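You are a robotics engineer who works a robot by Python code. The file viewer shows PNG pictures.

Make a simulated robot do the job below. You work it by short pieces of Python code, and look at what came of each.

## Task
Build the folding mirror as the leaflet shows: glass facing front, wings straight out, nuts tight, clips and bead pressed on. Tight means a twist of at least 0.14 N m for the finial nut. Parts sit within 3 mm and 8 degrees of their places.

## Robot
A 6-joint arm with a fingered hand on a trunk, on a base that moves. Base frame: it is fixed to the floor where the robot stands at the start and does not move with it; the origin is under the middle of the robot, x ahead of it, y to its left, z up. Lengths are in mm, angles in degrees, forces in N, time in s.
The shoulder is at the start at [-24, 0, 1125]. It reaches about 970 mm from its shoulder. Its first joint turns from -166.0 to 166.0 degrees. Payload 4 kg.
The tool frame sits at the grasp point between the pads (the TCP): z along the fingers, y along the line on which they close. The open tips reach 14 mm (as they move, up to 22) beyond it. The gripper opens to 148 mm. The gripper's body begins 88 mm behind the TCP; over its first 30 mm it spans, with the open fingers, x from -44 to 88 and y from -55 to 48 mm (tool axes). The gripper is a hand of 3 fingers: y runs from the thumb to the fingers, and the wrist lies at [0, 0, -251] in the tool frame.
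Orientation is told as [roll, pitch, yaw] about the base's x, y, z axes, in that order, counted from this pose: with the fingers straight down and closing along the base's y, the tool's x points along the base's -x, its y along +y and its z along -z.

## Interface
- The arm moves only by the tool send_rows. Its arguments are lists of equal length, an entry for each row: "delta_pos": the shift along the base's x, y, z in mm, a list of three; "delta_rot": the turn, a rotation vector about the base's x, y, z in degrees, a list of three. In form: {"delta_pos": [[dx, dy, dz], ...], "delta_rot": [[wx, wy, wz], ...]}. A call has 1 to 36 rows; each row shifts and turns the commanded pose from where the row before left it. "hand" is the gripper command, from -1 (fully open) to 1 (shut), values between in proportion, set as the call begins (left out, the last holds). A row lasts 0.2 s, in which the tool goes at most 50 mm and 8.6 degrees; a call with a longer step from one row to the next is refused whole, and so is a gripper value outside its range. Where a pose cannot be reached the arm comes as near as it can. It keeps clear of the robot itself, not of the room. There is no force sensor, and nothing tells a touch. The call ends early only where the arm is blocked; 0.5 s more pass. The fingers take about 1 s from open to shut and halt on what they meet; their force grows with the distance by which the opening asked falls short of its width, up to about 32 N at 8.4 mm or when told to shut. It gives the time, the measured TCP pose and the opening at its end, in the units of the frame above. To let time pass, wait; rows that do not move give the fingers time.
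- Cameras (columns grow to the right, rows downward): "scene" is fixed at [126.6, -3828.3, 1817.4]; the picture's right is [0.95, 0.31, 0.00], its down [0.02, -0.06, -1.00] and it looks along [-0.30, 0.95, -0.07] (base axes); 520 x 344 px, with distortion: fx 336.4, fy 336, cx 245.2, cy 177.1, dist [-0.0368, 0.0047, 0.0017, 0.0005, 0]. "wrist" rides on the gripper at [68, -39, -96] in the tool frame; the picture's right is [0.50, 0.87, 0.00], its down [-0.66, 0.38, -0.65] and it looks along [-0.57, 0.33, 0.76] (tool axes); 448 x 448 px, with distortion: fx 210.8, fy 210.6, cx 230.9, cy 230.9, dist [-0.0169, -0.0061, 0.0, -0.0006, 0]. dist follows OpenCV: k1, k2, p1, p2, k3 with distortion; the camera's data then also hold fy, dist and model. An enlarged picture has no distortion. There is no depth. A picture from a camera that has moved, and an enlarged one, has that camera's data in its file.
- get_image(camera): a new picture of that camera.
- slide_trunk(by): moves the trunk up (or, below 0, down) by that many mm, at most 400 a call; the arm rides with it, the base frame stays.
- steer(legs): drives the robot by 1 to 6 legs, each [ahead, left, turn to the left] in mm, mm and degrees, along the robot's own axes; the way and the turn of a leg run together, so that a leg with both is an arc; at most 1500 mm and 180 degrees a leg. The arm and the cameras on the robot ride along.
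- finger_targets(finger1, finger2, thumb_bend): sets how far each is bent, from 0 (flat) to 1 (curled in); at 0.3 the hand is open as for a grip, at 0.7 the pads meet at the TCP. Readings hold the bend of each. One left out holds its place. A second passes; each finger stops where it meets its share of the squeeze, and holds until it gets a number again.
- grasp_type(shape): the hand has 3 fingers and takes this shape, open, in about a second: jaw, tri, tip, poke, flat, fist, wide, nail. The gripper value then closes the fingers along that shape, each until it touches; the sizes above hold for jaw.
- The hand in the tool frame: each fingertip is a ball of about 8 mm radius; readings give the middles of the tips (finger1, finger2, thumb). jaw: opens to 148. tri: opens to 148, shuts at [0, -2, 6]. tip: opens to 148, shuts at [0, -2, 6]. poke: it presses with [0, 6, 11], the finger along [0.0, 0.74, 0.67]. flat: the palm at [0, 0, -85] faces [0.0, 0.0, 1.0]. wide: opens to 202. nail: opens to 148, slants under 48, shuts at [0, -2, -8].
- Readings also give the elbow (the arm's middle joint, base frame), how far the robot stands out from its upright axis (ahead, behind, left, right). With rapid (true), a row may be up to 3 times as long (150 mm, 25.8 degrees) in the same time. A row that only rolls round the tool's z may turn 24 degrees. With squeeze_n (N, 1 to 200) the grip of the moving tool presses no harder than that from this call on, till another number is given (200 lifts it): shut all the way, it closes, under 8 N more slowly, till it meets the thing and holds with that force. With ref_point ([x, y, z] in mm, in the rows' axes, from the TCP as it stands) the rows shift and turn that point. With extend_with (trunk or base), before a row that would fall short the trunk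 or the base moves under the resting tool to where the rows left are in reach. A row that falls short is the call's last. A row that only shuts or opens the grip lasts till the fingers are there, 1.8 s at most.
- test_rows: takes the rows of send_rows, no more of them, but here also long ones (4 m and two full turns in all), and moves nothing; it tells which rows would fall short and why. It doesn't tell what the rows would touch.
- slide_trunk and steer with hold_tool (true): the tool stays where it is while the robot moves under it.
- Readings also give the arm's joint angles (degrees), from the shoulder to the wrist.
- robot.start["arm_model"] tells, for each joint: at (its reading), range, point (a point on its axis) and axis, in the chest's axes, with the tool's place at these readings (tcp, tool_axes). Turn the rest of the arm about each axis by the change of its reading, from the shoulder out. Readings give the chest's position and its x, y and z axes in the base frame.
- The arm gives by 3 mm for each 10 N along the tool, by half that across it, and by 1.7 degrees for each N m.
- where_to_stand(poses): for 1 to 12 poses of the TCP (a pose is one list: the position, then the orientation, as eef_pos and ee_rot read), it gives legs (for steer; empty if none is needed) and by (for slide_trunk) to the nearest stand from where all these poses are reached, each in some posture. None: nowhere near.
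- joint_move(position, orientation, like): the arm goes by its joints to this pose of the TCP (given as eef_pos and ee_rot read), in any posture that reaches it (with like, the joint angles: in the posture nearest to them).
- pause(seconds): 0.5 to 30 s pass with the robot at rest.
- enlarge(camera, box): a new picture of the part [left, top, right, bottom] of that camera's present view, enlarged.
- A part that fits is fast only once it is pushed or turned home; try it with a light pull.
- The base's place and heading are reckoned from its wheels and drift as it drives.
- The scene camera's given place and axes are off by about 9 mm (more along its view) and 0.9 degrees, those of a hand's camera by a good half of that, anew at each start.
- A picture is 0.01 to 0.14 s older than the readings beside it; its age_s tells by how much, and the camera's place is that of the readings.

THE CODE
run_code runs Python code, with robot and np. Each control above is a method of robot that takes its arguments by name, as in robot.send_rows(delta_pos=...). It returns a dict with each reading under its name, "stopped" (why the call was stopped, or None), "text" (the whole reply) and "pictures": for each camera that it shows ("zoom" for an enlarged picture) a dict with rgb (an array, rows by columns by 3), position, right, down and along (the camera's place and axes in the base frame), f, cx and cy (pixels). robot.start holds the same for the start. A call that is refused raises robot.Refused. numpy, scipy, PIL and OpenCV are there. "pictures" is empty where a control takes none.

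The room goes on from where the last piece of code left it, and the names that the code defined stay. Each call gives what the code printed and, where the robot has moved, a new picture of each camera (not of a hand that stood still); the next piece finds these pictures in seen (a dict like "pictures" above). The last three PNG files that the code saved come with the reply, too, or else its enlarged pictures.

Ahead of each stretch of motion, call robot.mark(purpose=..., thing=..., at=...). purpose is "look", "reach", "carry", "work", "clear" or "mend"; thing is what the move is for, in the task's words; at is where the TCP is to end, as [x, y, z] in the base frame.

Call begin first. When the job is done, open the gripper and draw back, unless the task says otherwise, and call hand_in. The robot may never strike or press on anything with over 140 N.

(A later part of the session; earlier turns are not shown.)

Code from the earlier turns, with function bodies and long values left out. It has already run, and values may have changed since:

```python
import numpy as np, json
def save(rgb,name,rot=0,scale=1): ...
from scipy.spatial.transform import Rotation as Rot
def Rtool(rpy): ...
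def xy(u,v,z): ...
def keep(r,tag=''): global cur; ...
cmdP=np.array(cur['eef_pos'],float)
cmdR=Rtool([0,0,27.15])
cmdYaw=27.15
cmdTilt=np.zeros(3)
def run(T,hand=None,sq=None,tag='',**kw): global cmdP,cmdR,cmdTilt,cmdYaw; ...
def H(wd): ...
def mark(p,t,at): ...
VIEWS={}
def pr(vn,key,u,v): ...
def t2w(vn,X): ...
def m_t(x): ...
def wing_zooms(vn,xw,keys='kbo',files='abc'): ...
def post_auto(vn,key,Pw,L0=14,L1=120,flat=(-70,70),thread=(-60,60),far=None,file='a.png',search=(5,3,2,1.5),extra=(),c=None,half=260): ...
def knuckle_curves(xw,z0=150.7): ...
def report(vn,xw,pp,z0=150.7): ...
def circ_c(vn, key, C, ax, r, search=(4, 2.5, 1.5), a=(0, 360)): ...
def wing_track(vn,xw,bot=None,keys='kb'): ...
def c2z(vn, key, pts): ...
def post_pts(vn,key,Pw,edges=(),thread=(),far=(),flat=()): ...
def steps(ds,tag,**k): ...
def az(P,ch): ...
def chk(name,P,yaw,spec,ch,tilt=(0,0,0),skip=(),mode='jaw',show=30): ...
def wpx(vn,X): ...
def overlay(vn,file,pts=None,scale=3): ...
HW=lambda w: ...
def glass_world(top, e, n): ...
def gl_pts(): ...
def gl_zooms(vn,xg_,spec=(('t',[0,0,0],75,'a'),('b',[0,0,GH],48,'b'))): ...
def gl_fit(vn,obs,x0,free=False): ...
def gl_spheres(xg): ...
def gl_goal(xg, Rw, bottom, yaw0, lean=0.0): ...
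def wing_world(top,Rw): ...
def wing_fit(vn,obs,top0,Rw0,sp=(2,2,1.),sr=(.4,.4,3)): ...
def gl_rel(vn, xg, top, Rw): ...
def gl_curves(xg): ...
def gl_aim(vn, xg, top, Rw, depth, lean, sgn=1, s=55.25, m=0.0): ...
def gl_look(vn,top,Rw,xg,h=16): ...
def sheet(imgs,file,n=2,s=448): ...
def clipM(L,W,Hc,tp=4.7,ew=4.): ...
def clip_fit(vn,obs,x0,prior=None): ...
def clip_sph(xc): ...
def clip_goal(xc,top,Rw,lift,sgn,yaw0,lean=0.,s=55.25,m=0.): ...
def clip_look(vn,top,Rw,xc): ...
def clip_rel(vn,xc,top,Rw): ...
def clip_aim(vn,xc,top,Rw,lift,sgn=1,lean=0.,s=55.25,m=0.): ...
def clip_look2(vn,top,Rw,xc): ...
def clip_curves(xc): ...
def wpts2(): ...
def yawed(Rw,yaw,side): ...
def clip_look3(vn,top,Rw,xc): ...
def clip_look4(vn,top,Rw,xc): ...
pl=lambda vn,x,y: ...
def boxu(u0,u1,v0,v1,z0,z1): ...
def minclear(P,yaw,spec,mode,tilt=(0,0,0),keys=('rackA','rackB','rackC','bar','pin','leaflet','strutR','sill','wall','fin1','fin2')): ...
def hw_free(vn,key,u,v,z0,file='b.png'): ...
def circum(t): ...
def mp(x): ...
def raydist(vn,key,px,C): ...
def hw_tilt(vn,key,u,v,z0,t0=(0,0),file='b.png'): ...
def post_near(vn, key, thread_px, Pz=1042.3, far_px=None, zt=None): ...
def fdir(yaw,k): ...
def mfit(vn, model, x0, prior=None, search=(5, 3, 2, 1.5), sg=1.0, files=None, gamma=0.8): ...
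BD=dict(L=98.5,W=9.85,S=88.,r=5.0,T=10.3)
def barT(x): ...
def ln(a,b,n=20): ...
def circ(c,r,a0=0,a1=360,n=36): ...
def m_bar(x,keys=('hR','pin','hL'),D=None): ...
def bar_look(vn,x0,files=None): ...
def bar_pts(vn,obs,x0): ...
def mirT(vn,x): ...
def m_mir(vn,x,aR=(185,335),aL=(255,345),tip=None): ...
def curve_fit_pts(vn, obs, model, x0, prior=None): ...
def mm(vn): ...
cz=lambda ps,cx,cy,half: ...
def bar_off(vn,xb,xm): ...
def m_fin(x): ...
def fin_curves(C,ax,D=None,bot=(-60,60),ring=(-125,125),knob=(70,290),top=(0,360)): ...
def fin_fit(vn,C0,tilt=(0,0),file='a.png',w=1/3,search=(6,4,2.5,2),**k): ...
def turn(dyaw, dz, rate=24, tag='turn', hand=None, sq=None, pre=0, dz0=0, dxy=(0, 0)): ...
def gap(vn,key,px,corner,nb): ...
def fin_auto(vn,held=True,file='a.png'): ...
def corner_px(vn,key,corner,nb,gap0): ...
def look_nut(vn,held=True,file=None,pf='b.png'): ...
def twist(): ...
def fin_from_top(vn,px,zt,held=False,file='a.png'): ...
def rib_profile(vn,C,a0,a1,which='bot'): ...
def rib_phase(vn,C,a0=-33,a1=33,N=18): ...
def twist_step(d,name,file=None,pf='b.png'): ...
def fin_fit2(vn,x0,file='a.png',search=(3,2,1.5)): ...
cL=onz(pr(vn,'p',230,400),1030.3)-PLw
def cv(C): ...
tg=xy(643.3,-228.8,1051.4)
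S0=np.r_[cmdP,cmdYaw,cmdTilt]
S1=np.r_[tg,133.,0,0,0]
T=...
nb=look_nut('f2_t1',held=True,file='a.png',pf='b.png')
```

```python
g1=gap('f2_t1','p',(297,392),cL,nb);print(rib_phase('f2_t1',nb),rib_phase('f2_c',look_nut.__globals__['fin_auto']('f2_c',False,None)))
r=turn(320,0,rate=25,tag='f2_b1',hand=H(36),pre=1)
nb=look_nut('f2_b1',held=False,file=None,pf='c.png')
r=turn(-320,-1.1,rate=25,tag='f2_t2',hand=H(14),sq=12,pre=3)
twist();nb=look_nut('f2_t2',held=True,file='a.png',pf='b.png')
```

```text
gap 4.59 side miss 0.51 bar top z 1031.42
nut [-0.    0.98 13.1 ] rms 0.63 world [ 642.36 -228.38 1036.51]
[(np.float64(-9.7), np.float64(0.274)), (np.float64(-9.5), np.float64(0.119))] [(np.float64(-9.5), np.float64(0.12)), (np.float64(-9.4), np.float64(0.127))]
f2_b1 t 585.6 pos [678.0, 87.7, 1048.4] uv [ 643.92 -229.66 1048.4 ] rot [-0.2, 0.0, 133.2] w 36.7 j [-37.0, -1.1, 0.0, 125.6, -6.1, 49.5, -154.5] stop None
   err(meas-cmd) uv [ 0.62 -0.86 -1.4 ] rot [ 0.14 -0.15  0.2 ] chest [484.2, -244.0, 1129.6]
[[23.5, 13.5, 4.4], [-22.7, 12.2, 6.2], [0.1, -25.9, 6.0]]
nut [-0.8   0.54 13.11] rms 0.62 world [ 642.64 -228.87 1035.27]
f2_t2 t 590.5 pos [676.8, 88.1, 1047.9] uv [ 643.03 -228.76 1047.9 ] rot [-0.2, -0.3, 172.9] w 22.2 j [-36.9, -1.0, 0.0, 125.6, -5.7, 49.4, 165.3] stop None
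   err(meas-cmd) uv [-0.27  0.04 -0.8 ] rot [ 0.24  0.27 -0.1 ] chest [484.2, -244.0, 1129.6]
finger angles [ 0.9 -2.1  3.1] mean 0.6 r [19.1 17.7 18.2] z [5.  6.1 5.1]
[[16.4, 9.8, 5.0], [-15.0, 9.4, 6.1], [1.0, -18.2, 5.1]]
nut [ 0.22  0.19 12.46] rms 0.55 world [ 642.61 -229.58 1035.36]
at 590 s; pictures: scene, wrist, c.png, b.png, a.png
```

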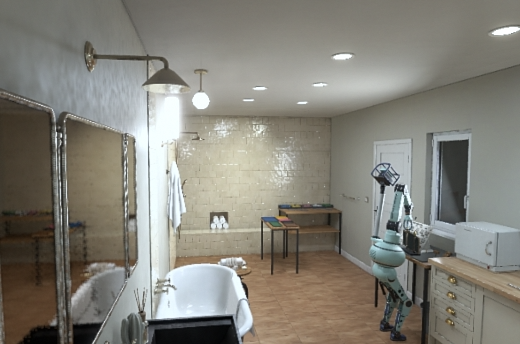

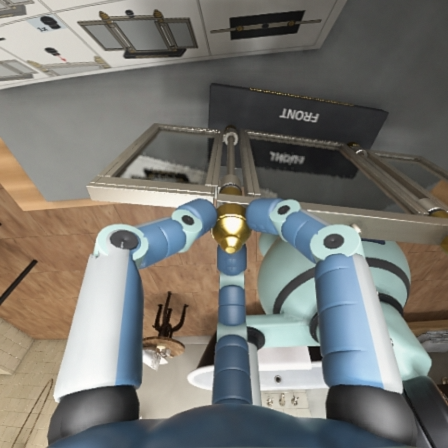

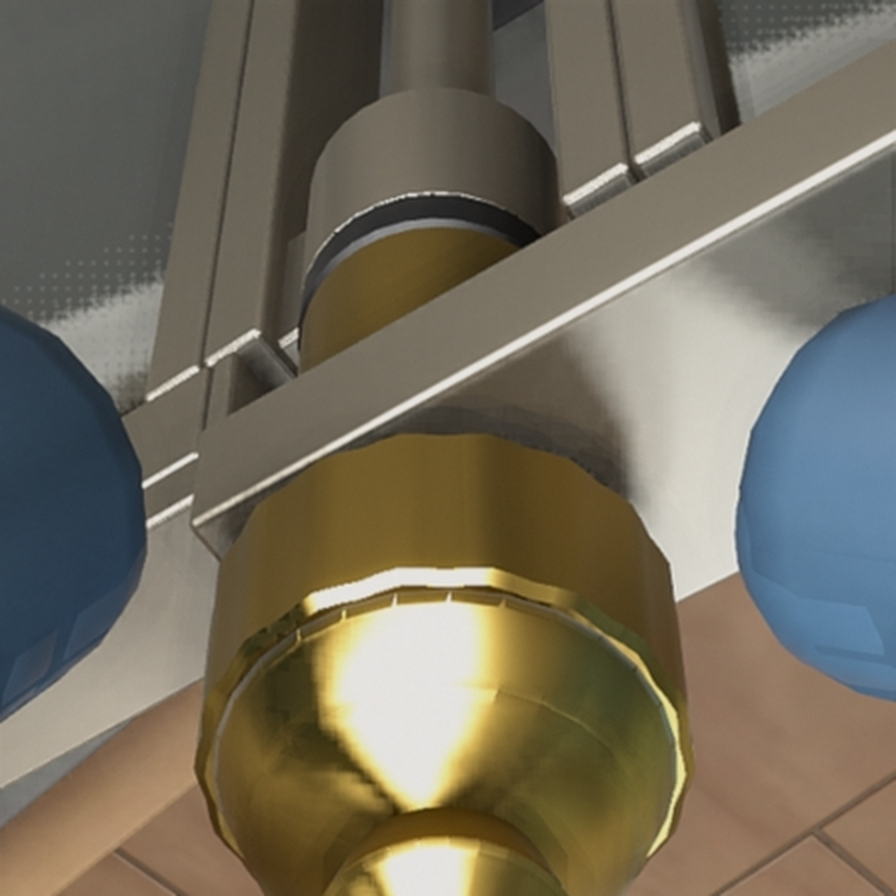

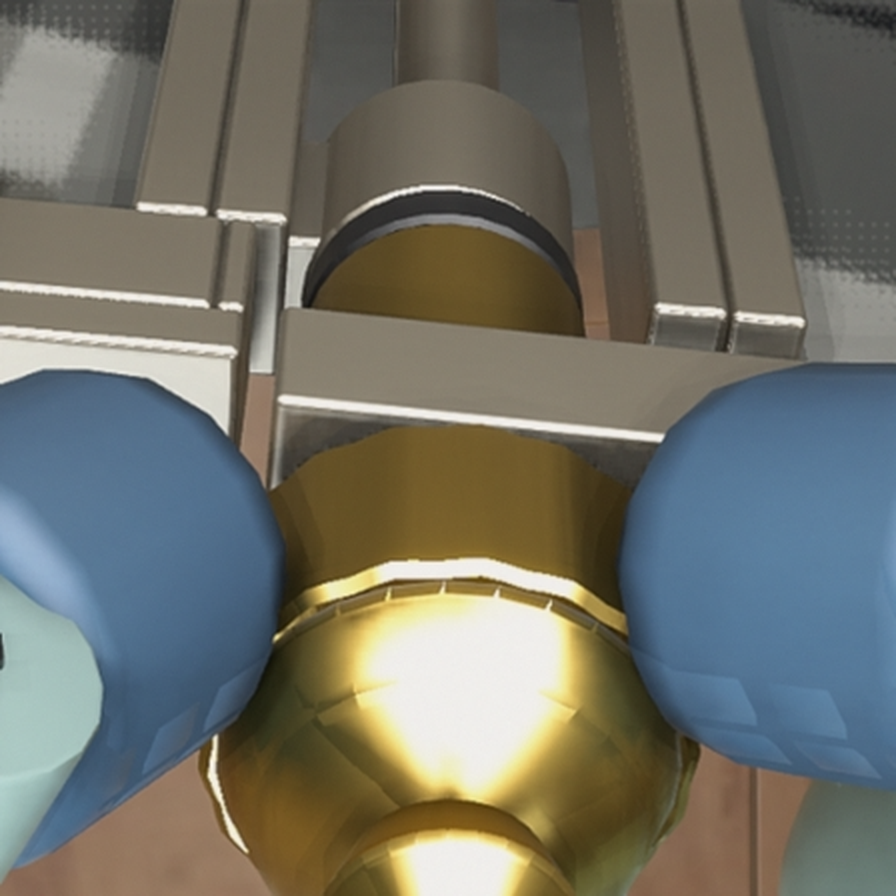

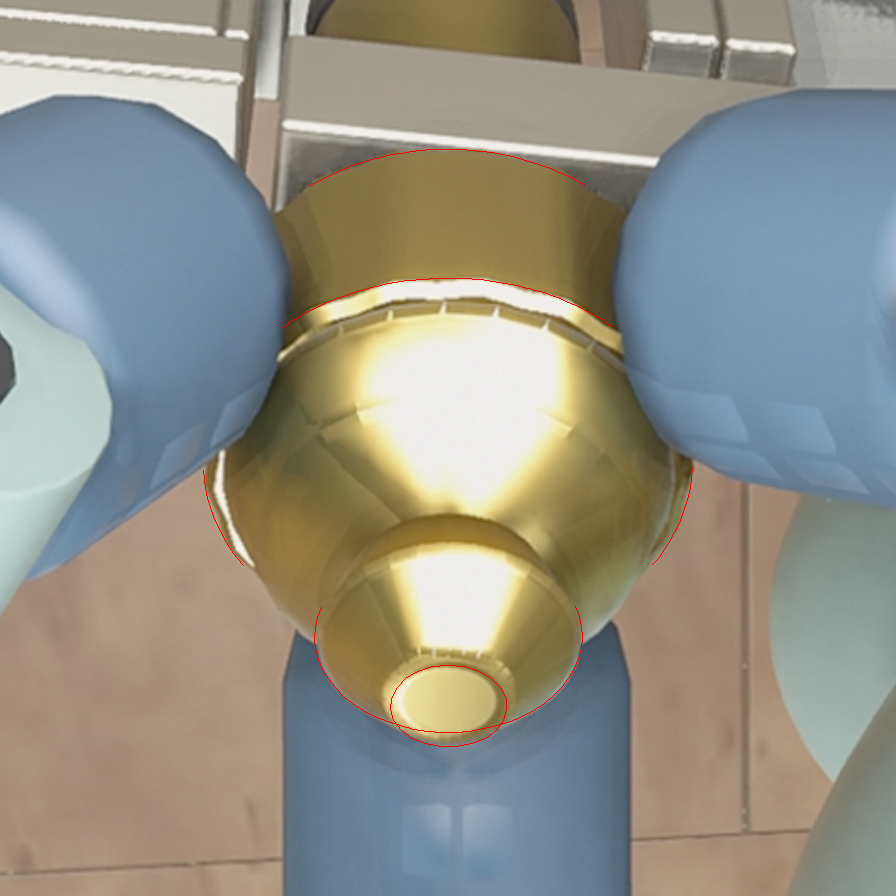

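```python
print(gap('f2_t2','p',(280,397),cL,nb))
save(VIEWS['f1_t5']['zs']['p']['rgb'],'a.png',scale=2)
save(VIEWS['f1_c']['zs']['p']['rgb'],'b.png',scale=2)
save(VIEWS['f1_t1']['zs']['p']['rgb'],'c.png',scale=2)
```

```text
gap 3.54 side miss 0.48 bar top z 1031.82
3.541146594827751
at 590 s; pictures: a.png, b.png, c.png
```

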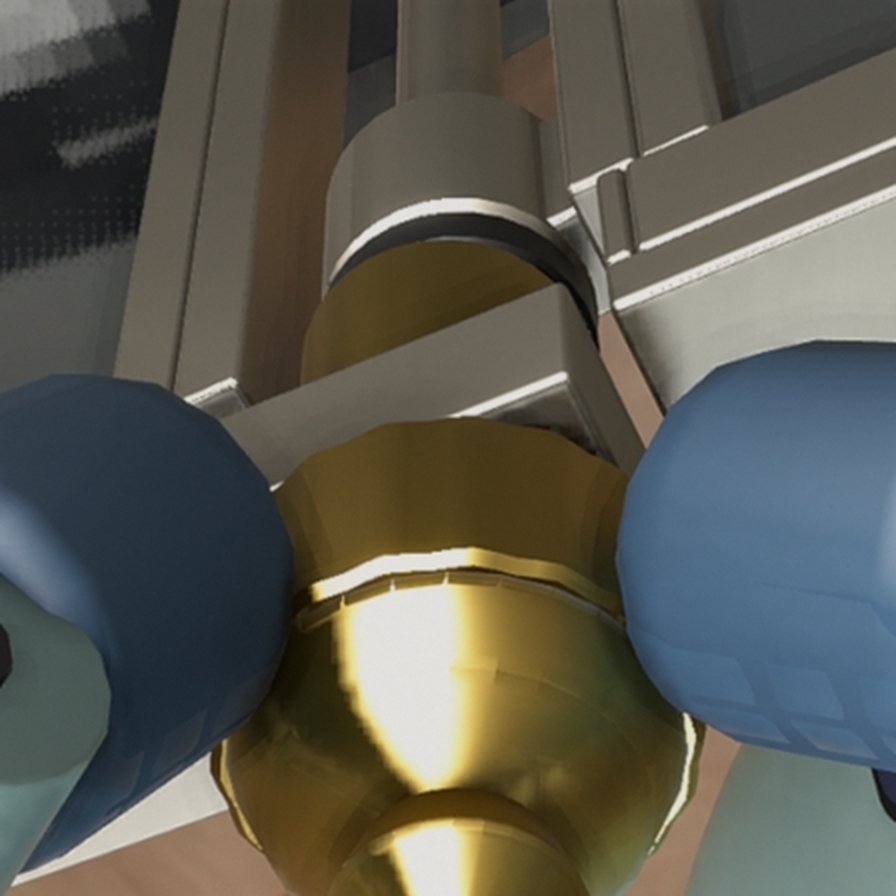

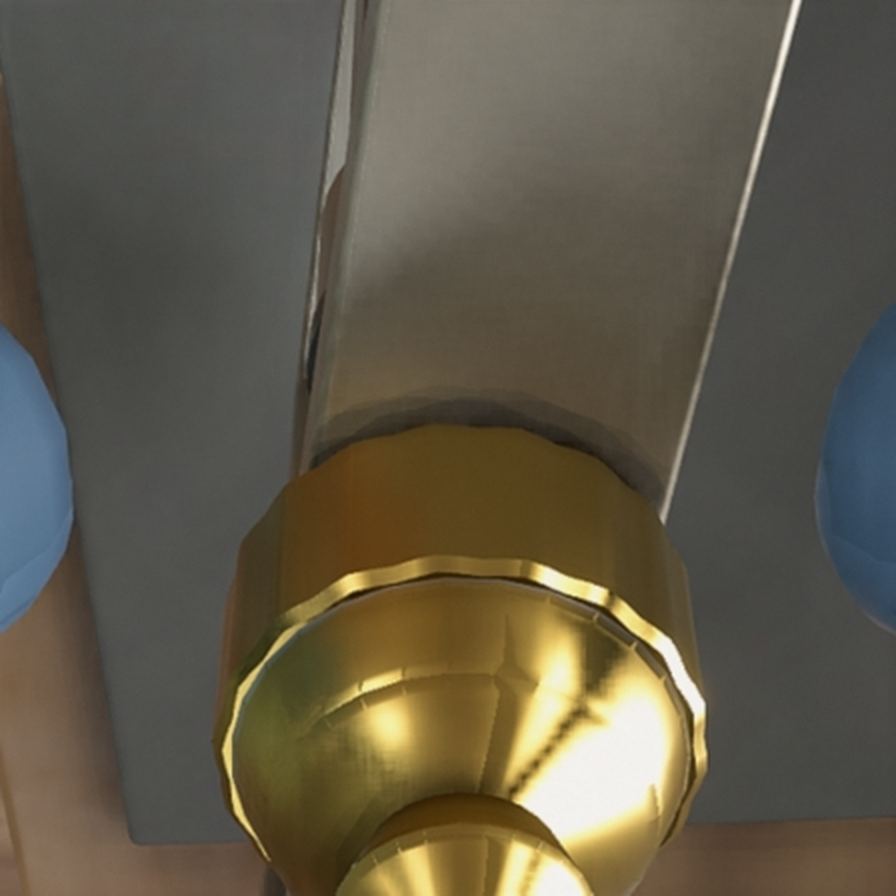

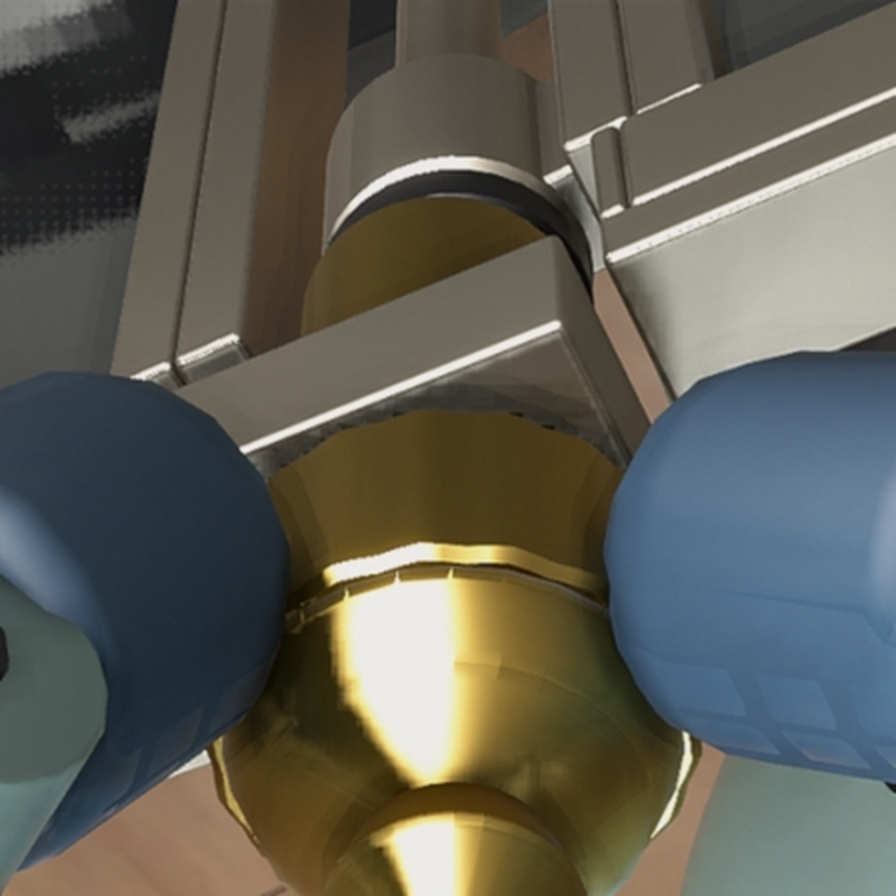

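```python
mark('work','left finial nut',cmdP+[0,0,-.8])
r=turn(320,0.2,rate=25,tag='f2_b2',hand=H(36),pre=1)
r=turn(-320,-1.0,rate=25,tag='f2_t3',hand=H(14),sq=12,pre=3)
twist();nb3=look_nut('f2_t3',held=True,file=None,pf='a.png');print(rib_phase('f2_t3',nb3))
```

```text
f2_b2 t 594.7 pos [676.9, 88.3, 1047.7] uv [ 643.21 -228.63 1047.7 ] rot [0.3, 0.1, 133.2] w 36.4 j [-37.1, -0.7, 0.0, 125.4, -6.0, 49.7, -154.6] stop None
   err(meas-cmd) uv [-0.09  0.17 -1.2 ] rot [-0.28  0.15  0.2 ] chest [484.2, -244.0, 1129.6]
f2_t3 t 599.1 pos [676.7, 87.6, 1044.2] uv [ 642.71 -229.16 1044.2 ] rot [0.1, 0.1, 172.6] w 26.3 j [-37.2, -0.7, 0.0, 125.6, -6.2, 49.2, 166.2] stop None
   err(meas-cmd) uv [-0.59 -0.36 -3.7 ] rot [-0.11 -0.09 -0.4 ] chest [484.0, -244.5, 1129.6]
finger angles [0.9 1.9 1.3] mean 1.3 r [19.5 17.8 18.2] z [5.2 4.8 4.8]
[[16.7, 10.0, 5.2], [-15.7, 8.4, 4.8], [0.4, -18.2, 4.8]]
nut [ 0.26  0.32 12.13] rms 0.54 world [ 642.7  -229.59 1032.99]
[(np.float64(8.5), np.float64(0.149)), (np.float64(8.1), np.float64(0.126))]
at 599 s; pictures: scene, wrist, a.png
```

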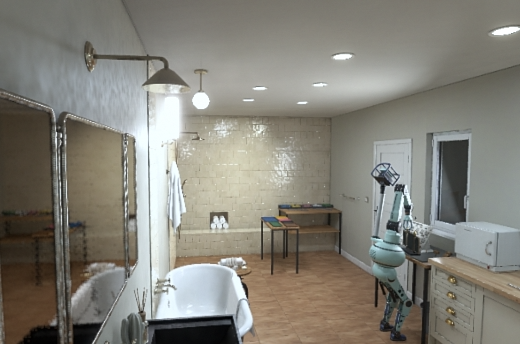

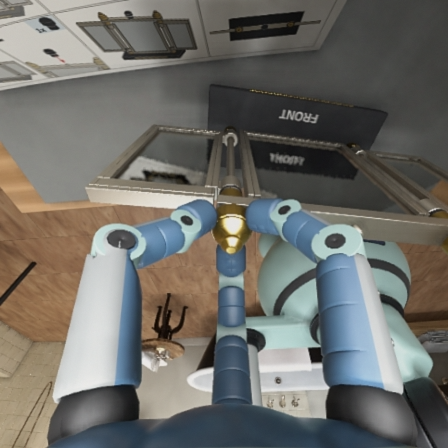

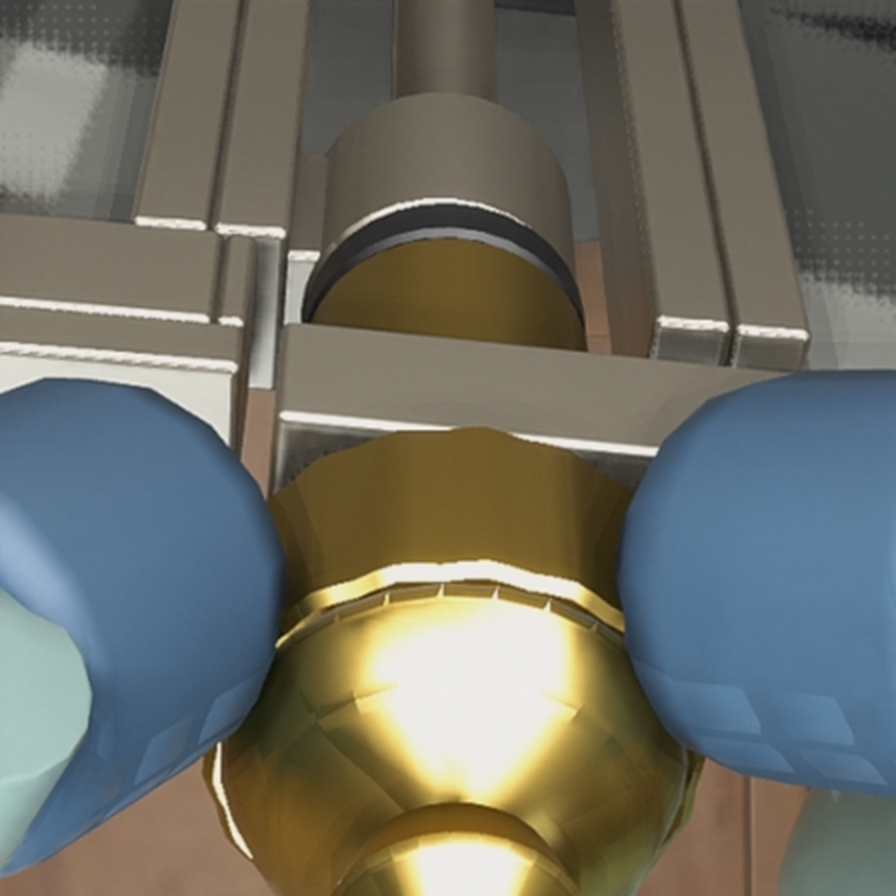

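```python
print(gap('f2_t3','p',(280,413),cL,nb3))
mark('work','left finial nut',cmdP+[0,0,-.2])
r=turn(320,0.5,rate=25,tag='f2_b3',hand=H(36),pre=1)
r=turn(-145,-0.5,rate=25,tag='f2_t4a',hand=H(14),sq=12,pre=3)
twist();nb4=look_nut('f2_t4a',held=True,file='b.png',pf='a.png');print(rib_phase('f2_t4a',nb4))
```

```text
gap 2.48 side miss 0.46 bar top z 1030.51
2.4846410887532784
f2_b3 t 603.2 pos [677.5, 87.1, 1045.0] uv [ 643.2  -229.97 1045.  ] rot [0.1, 0.2, 133.3] w 35.9 j [-37.2, -0.8, 0.0, 125.6, -6.1, 49.4, -154.5] stop None
   err(meas-cmd) uv [-0.1  -1.17 -3.4 ] rot [-0.21 -0.06  0.3 ] chest [484.1, -244.0, 1129.6]
f2_t4a t 606.3 pos [678.5, 89.2, 1045.1] uv [ 645.04 -228.55 1045.1 ] rot [-0.3, -0.2, -12.1] w 23.0 j [-37.2, -0.6, 0.0, 125.5, -6.3, 49.3, -9.0] stop None
   err(meas-cmd) uv [ 1.74  0.25 -2.8 ] rot [-0.34 -0.13 -0.1 ] chest [484.3, -244.0, 1129.6]
finger angles [1.1 1.5 0. ] mean 0.9 r [17.6 17.2 19.5] z [6.7 5.2 6.2]
[[15.1, 9.1, 6.7], [-15.1, 8.2, 5.2], [0.0, -19.5, 6.2]]
nut [-0.5  -0.24 12.65] rms 0.6 world [ 644.85 -229.   1032.96]
[(np.float64(6.1), np.float64(0.125)), (np.float64(6.1), np.float64(0.125))]
at 606 s; pictures: scene, wrist, a.png, b.png
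```

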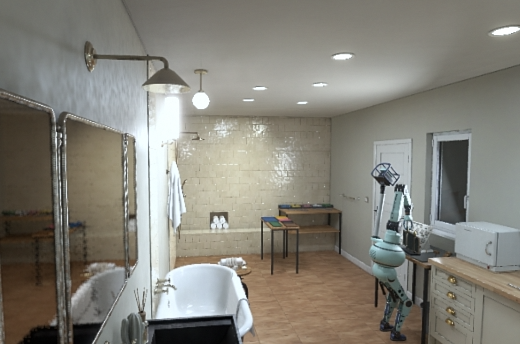

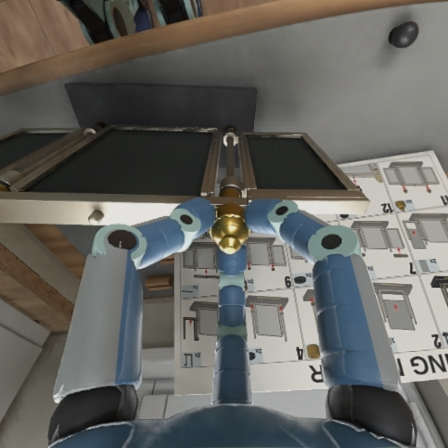

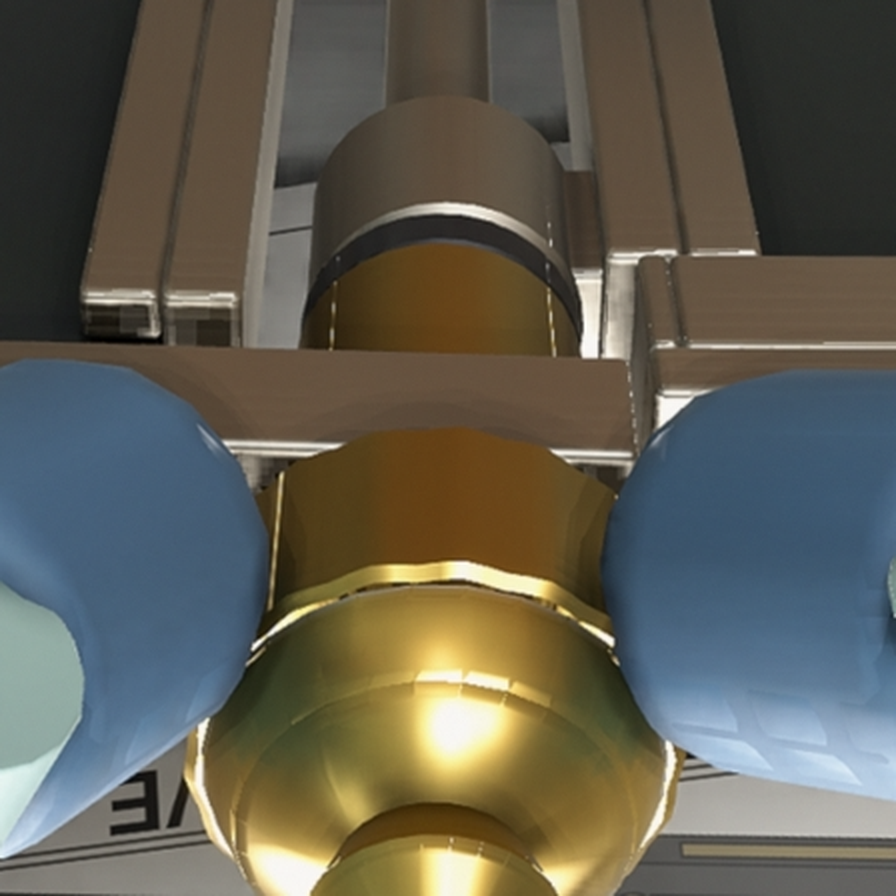

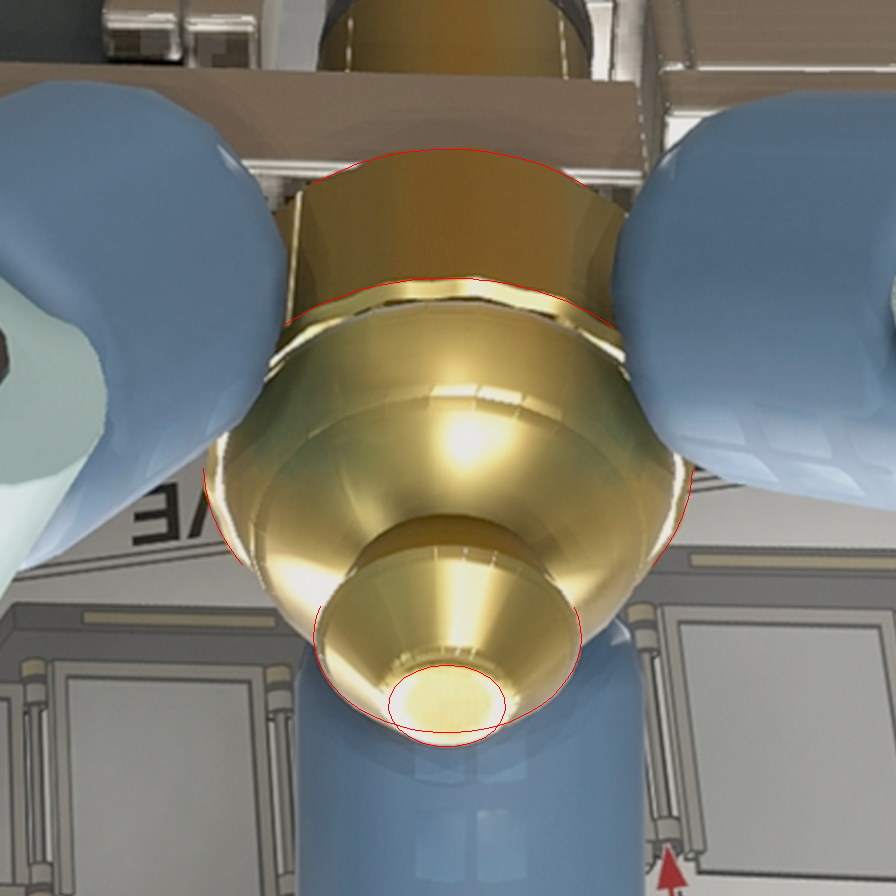

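```python
def edge_d(vn,key,pxs,nb,g):
    N=t2w(vn,nb);P=[]
    for px in pxs:
        o,d=pr(vn,key,*px);P.append((o+d*(N[2]-g-o[2])/d[2])[:2])
    t=P[1]-P[0];t/=np.linalg.norm(t);n=np.array([-t[1],t[0]]);return abs((P[0]-N[:2])@n),np.degrees(np.arctan2(t[1],t[0]))
nbc=fin_auto('f1_c',False,None)
for g in (0,.3): print('right seated, width',g,edge_d('f1_c','p',[(795,10),(671,505)],nbc,g),edge_d('f1_c','p',[(358,10),(304,460)],nbc,g),edge_d('f1_c','p',[(346,10),(297,460)],nbc,g))
for g in (0.5,1,1.5,2,2.5):
    a=edge_d('f2_t3','p',[(290,415),(645,450)],nb3,g+.5);b=edge_d('f2_t4a','p',[(235,446),(625,458)],nb4,g);print(g,a,b,a[0]+b[0])
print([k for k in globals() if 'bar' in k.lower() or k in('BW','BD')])
```

```text
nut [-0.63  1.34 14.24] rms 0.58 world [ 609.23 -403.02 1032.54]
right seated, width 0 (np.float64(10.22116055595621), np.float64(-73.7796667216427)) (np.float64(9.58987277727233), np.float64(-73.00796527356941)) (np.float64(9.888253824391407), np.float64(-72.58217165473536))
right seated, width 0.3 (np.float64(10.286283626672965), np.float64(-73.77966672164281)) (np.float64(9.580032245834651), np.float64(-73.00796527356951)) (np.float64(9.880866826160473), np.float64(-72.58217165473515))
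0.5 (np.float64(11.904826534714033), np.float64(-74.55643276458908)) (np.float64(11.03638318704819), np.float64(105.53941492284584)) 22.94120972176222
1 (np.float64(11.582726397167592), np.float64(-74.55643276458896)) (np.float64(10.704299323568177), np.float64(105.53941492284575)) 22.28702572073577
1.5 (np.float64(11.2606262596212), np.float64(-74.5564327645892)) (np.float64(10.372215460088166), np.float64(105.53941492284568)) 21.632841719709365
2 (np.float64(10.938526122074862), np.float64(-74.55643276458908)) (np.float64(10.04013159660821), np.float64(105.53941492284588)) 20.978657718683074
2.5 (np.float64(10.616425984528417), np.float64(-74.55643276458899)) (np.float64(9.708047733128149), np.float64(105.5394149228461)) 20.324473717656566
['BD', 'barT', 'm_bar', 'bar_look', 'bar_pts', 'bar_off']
at 606 s; pictures: none, as the robot has not moved
```

```python
nb5=fin_auto('f1_t5',True,None);nb1=fin_auto('f1_t1',True,None)
for g in (0.5,1,1.5,2,2.5):
    print(g,edge_d('f1_t5','p',[(460,416),(560,380)],nb5,g),edge_d('f1_t1','p',[(255,449),(550,329)],nb1,g+4.44))
def kn(vn,px,nb,rk):
    N=t2w(vn,nb);o,d=pr(vn,'p',*px);a=d[:2]@d[:2];b=2*(o-N)[:2]@d[:2];c=(o-N)[:2]@(o-N)[:2]-rk**2
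    s=(-b-np.sqrt(b*b-4*a*c))/(2*a);return round(N[2]-(o+s*d)[2],2)
print('knuckle low edge: R t1',kn('f1_t1',(450,54),nb1,9),'R t5',kn('f1_t5',(452,93),nb5,9),'L t3',kn('f2_t3',(447,93),nb3,9),'L t4a',kn('f2_t4a',(438,97),nb4,9))
print('knuckle top edge: R t1',kn('f1_t1',(452,156),nb1,9),'R t5',kn('f1_t5',(455,198),nb5,9),'L t3',kn('f2_t3',(447,198),nb3,9),'L t4a',kn('f2_t4a',(440,202),nb4,9))
print(BD)
```

```text
nut [-0.04  0.77 13.83] rms 0.58 world [ 607.98 -396.27 1031.58]
nut [ 0.3   0.5  13.89] rms 0.6 world [ 608.67 -396.03 1035.58]
0.5 (np.float64(11.525781445009367), np.float64(-72.13824611620811)) (np.float64(11.142719834677136), np.float64(-70.02875234174319))
1 (np.float64(11.22632001189428), np.float64(-72.13824611620802)) (np.float64(10.858405194926204), np.float64(-70.02875234174314))
1.5 (np.float64(10.92685857877918), np.float64(-72.13824611620788)) (np.float64(10.574090555175331), np.float64(-70.02875234174343))
2 (np.float64(10.627397145664085), np.float64(-72.13824611620777)) (np.float64(10.289775915424439), np.float64(-70.02875234174304))
2.5 (np.float64(10.327935712548992), np.float64(-72.13824611620765)) (np.float64(10.005461275673566), np.float64(-70.02875234174331))
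knuckle low edge: R t1 50.13 R t5 45.64 L t3 46.55 L t4a 46.07
knuckle top edge: R t1 35.47 R t5 31.06 L t3 31.97 L t4a 31.57
{'L': 98.5, 'W': 9.85, 'S': 88.0, 'r': 5.0, 'T': 10.3}
at 606 s; pictures: none, as the robot has not moved
```

```python
mark('work','left finial nut',cmdP+[0,0,-.45])
r=turn(-135,-0.45,rate=25,tag='f2_t4b')
twist();nb4=look_nut('f2_t4b',held=True,file=None,pf='a.png');print(rib_phase('f2_t4b',nb4))
```

```text
f2_t4b t 608.1 pos [677.2, 87.9, 1045.2] uv [ 643.3  -229.12 1045.2 ] rot [0.0, 0.1, -146.9] w 23.3 j [-36.9, -0.7, 0.0, 125.8, -6.0, 48.8, 125.4] stop None
   err(meas-cmd) uv [-0.   -0.32 -2.25] rot [ 0.05 -0.08  0.1 ] chest [484.2, -244.1, 1129.6]
finger angles [ 3.  -2.   0.6] mean 0.5 r [18.  17.9 17.9] z [4.8 4.9 5. ]
[[15.1, 9.8, 4.8], [-15.2, 9.5, 4.9], [0.2, -17.9, 5.0]]
nut [-0.65  0.3  12.3 ] rms 0.54 world [ 642.6  -229.83 1032.69]
[(np.float64(6.4), np.float64(0.13)), (np.float64(6.5), np.float64(0.121))]
at 608 s; pictures: scene, wrist, a.png
```

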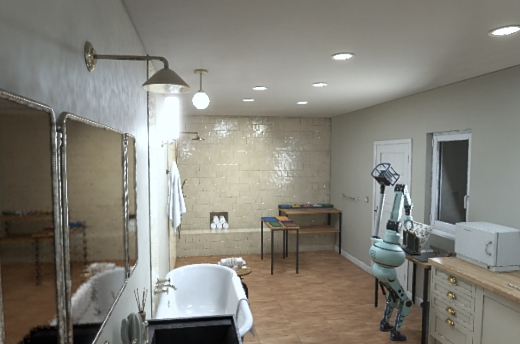

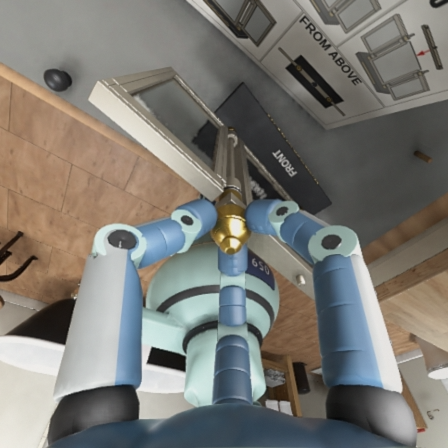

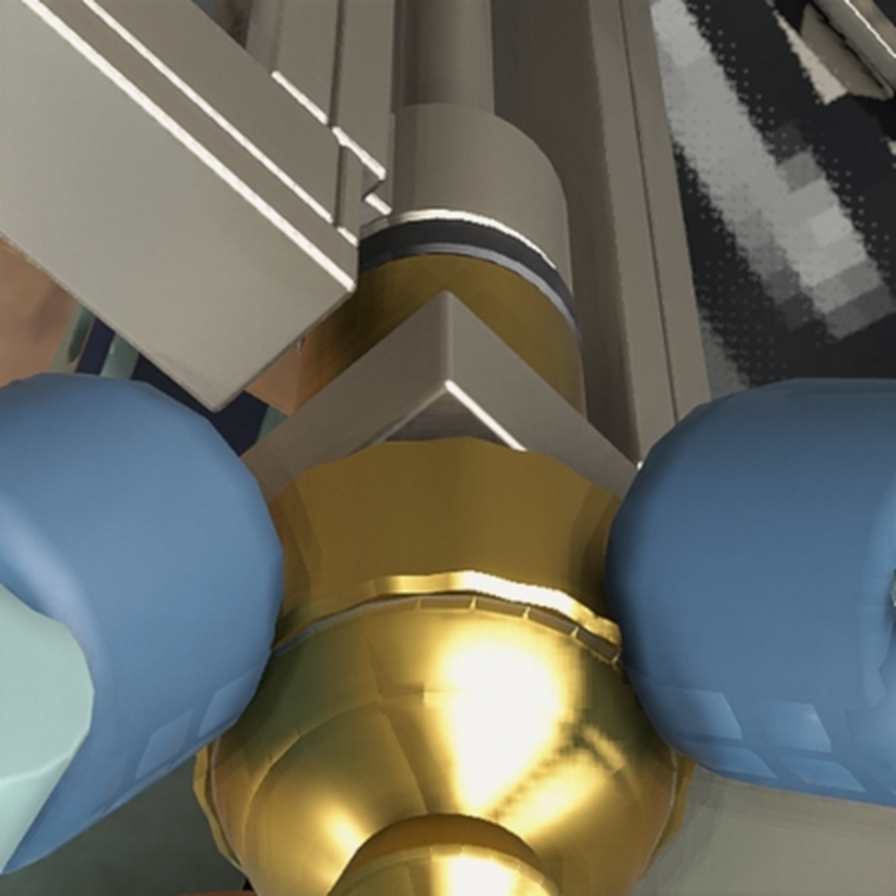

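```python
r=turn(-40,-0.1,rate=20,tag='f2_t4c')
twist();nb4=look_nut('f2_t4c',held=True,file=None,pf='a.png');print(rib_phase('f2_t4c',nb4))
```

```text
f2_t4c t 609.1 pos [677.0, 88.1, 1045.2] uv [ 643.21 -228.85 1045.2 ] rot [0.0, -0.1, 172.9] w 22.9 j [-37.0, -0.5, 0.0, 125.6, -6.0, 49.1, 165.5] stop None
   err(meas-cmd) uv [-0.09 -0.05 -2.15] rot [ 0.01  0.1  -0.1 ] chest [484.3, -244.3, 1129.6]
finger angles [ 6.5 -2.   0.6] mean 1.7 r [17.7 17.9 17.9] z [6.9 4.9 5. ]
[[14.2, 10.5, 6.9], [-15.2, 9.5, 4.9], [0.2, -17.9, 5.0]]
nut [-0.31  0.43 12.19] rms 0.58 world [ 642.82 -229.14 1032.76]
[(np.float64(6.5), np.float64(0.12)), (np.float64(6.6), np.float64(0.128))]
at 609 s; pictures: scene, wrist, a.png
```

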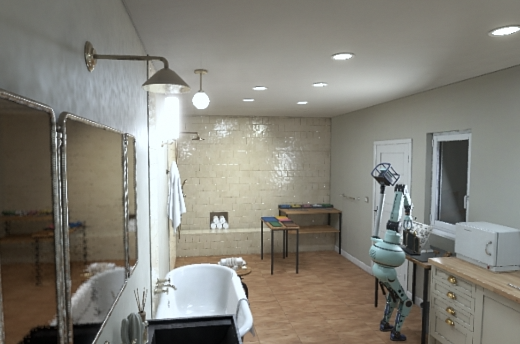

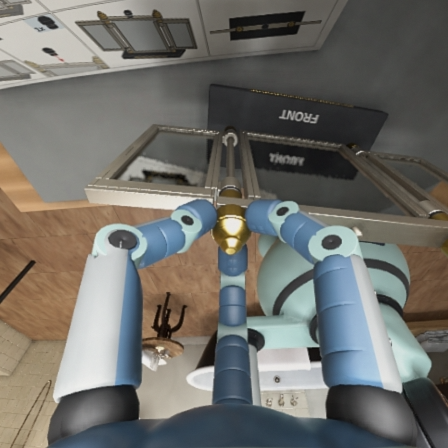

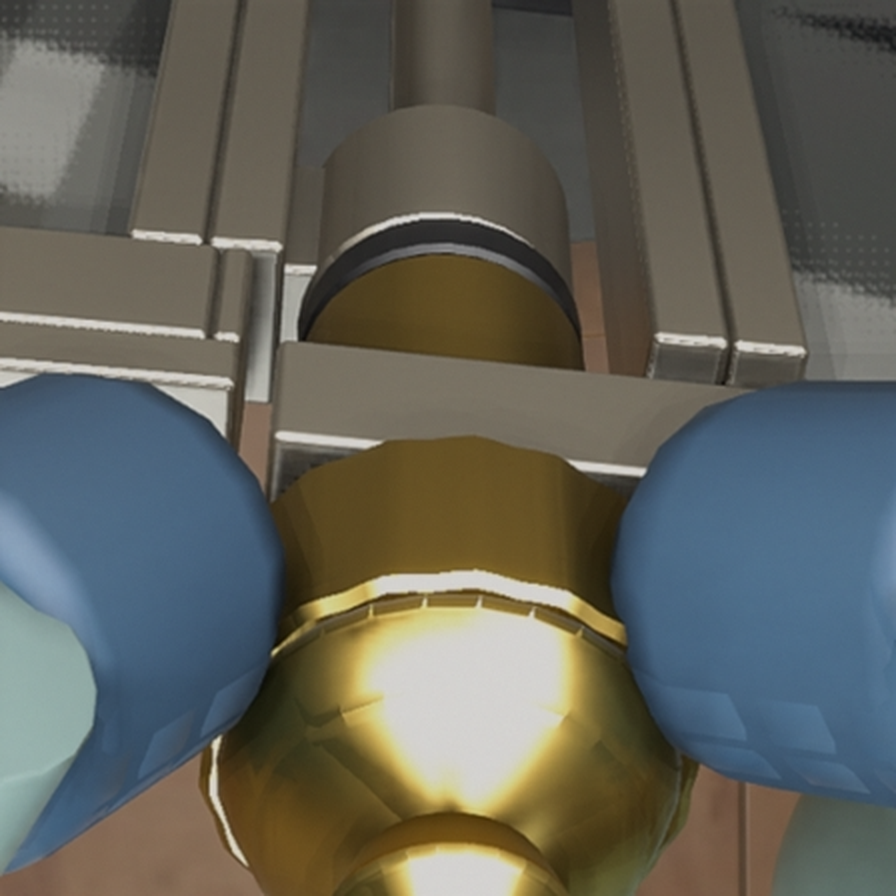

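```python
mark('work','left finial nut',cmdP+[0,0,.3])
r=turn(320,0.6,rate=25,tag='f2_b4',hand=H(36),pre=1)
nb=look_nut('f2_b4',held=False,file=None,pf=None);ph0=np.mean([p[0] for p in rib_phase('f2_b4',nb)]);print('ph',rib_phase('f2_b4',nb))
def inc(d,name,first=False):
    global ph0
    r=turn(d,d/360*1.25*.5,rate=20,tag=name,**(dict(hand=H(14),sq=12,pre=3) if first else {}))
    twist();nb=look_nut(name,held=True,file=None,pf='a.png');rp=rib_phase(name,nb);ph=np.degrees(np.angle(np.sum([np.exp(1j*np.radians(18*p[0])) for p in rp])))/18
    dph=(ph-ph0+10)%20-10;ph0=ph
    t=np.array(cur['fingertips']);a=((np.degrees(np.arctan2(t[:,1],t[:,0]))-[30,150,270]+180)%360-180).mean()
    ye=np.degrees(Rot.from_matrix(Rtool(cur['ee_rot'])@cmdR.T).as_rotvec())[2]
    print('ribs',rp,'dph',round(dph,1),'lag',round(a,1),'yawerr',round(ye,2),'opening',cur.get('gripper_opening'))
    return dph,a,ye
d=inc(-50,'f2_t5a',True)
```

```text
f2_b4 t 613.2 pos [676.2, 88.2, 1044.6] uv [ 642.54 -228.4  1044.6 ] rot [-0.2, 0.1, 133.3] w 35.0 j [-37.2, -0.7, 0.0, 125.8, -6.3, 48.9, -154.4] stop None
   err(meas-cmd) uv [-0.76  0.4  -3.35] rot [ 0.06 -0.21  0.3 ] chest [484.2, -244.1, 1129.6]
[[22.2, 12.8, 5.5], [-21.2, 13.2, 6.7], [0.4, -26.0, 6.4]]
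nut [ 0.21  0.5  12.9 ] rms 0.57 world [ 642.6  -228.45 1031.93]
ph [(np.float64(6.5), np.float64(0.126)), (np.float64(6.8), np.float64(0.121))]
f2_t5a t 616.0 pos [677.6, 89.8, 1044.3] uv [ 644.51 -227.61 1044.3 ] rot [-0.2, 0.1, 83.4] w 22.9 j [-37.2, -0.6, 0.0, 125.7, -6.4, 49.0, -104.3] stop None
   err(meas-cmd) uv [ 1.21  1.19 -3.56] rot [-0.12 -0.19  0.4 ] chest [484.3, -243.8, 1129.6]
finger angles [ 1.3 -2.2  0.3] mean -0.2 r [17.9 17.3 17.7] z [4.8 4.9 5.1]
[[15.3, 9.3, 4.8], [-14.6, 9.2, 4.9], [0.1, -17.7, 5.1]]
nut [-0.39  0.13 12.5 ] rms 0.58 world [ 644.28 -227.41 1032.13]
ribs [(np.float64(4.9), np.float64(0.123)), (np.float64(4.8), np.float64(0.124))] dph -1.8 lag -0.2 yawerr 0.4 opening None
at 616 s; pictures: scene, wrist, a.png
```

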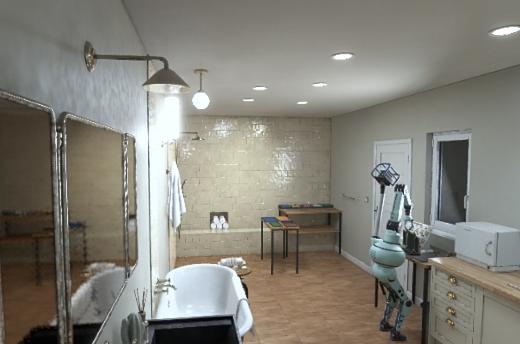

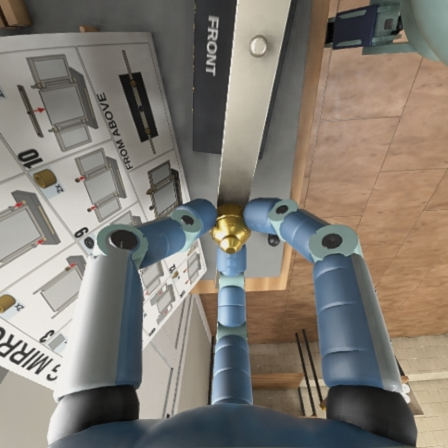

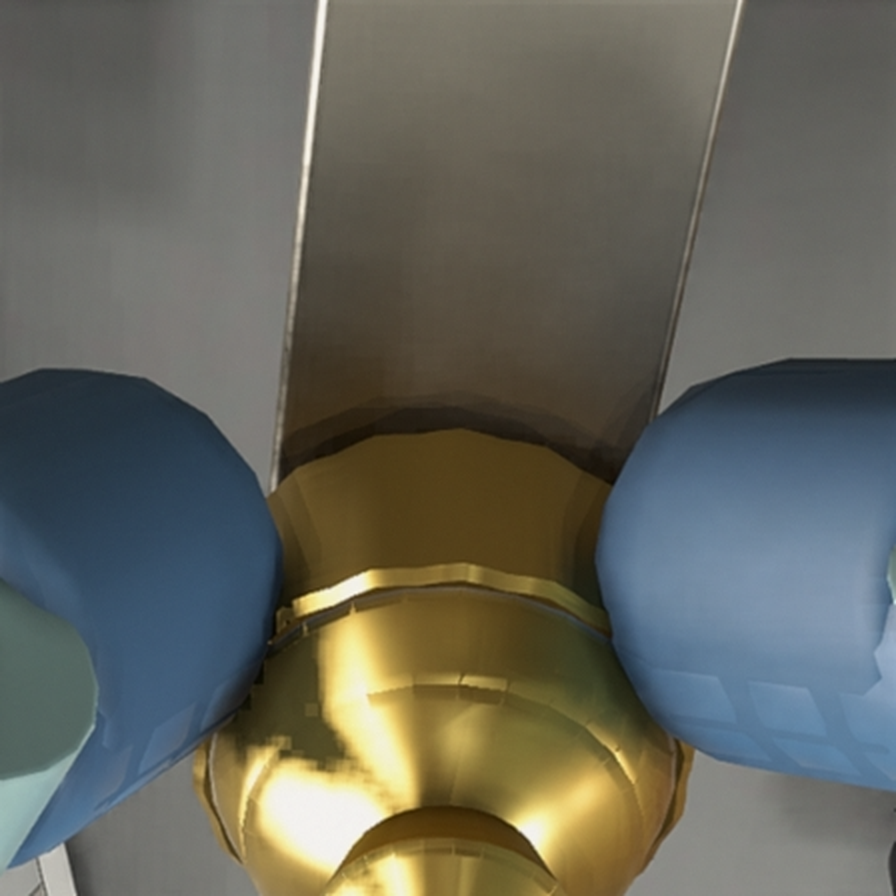

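```python
def inc(d,name,dz=0):
    global ph0
    r=turn(d,dz,rate=20,tag=name)
    twist();nb=look_nut(name,held=True,file=None,pf='a.png');rp=rib_phase(name,nb);ph=np.degrees(np.angle(np.sum([np.exp(1j*np.radians(18*p[0])) for p in rp])))/18
    dph=(ph-ph0+10)%20-10;ph0=ph
    t=np.array(cur['fingertips']);a=((np.degrees(np.arctan2(t[:,1],t[:,0]))-[30,150,270]+180)%360-180).mean()
    ye=np.degrees(Rot.from_matrix(Rtool(cur['ee_rot'])@cmdR.T).as_rotvec())[2]
    print('ribs',rp,'dph',round(dph,1),'lag',round(a,1),'yawerr',round(ye,2))
    return dph,a,ye
for i,nm in enumerate('bcd'):
    d=inc(-50,'f2_t5'+nm,dz=.5 if i==0 else 0)
    if abs(d[0])>1.2 or d[1]<-3: break
```

```text
f2_t5b t 617.1 pos [678.1, 89.7, 1044.4] uv [ 644.91 -227.93 1044.4 ] rot [-0.2, 0.3, 33.2] w 22.7 j [-37.0, -0.5, 0.0, 125.5, -6.1, 49.3, -54.4] stop None
   err(meas-cmd) uv [ 1.61  0.87 -3.96] rot [-0.33  0.14  0.2 ] chest [484.2, -243.7, 1129.6]
finger angles [ 2.2 -2.2  0.3] mean 0.1 r [17.8 17.3 17.7] z [6.  4.9 5.1]
[[15.1, 9.5, 6.0], [-14.6, 9.2, 4.9], [0.1, -17.7, 5.1]]
nut [-0.33  0.3  12.53] rms 0.58 world [ 645.08 -227.87 1032.4 ]
ribs [(np.float64(5.4), np.float64(0.121)), (np.float64(5.2), np.float64(0.13))] dph 0.5 lag 0.1 yawerr 0.2
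f2_t5c t 618.2 pos [677.9, 90.2, 1044.7] uv [ 644.96 -227.39 1044.7 ] rot [0.3, 0.0, -17.1] w 22.2 j [-37.1, -0.7, 0.0, 125.8, -6.0, 48.8, -4.3] stop None
   err(meas-cmd) uv [ 1.66  1.41 -3.66] rot [ 0.29 -0.09 -0.1 ] chest [484.6, -243.9, 1129.6]
finger angles [-1.7 -2.6  0.6] mean -1.2 r [17.3 17.8 18.8] z [5.6 5.9 5.4]
[[15.2, 8.2, 5.6], [-15.0, 9.6, 5.9], [0.2, -18.8, 5.4]]
nut [-0.95 -0.22 13.09] rms 0.55 world [ 645.02 -229.07 1032.18]
ribs [(np.float64(-0.6), np.float64(0.117)), (np.float64(-0.5), np.float64(0.127))] dph -5.9 lag -1.2 yawerr -0.1
at 618 s; pictures: scene, wrist, a.png
```

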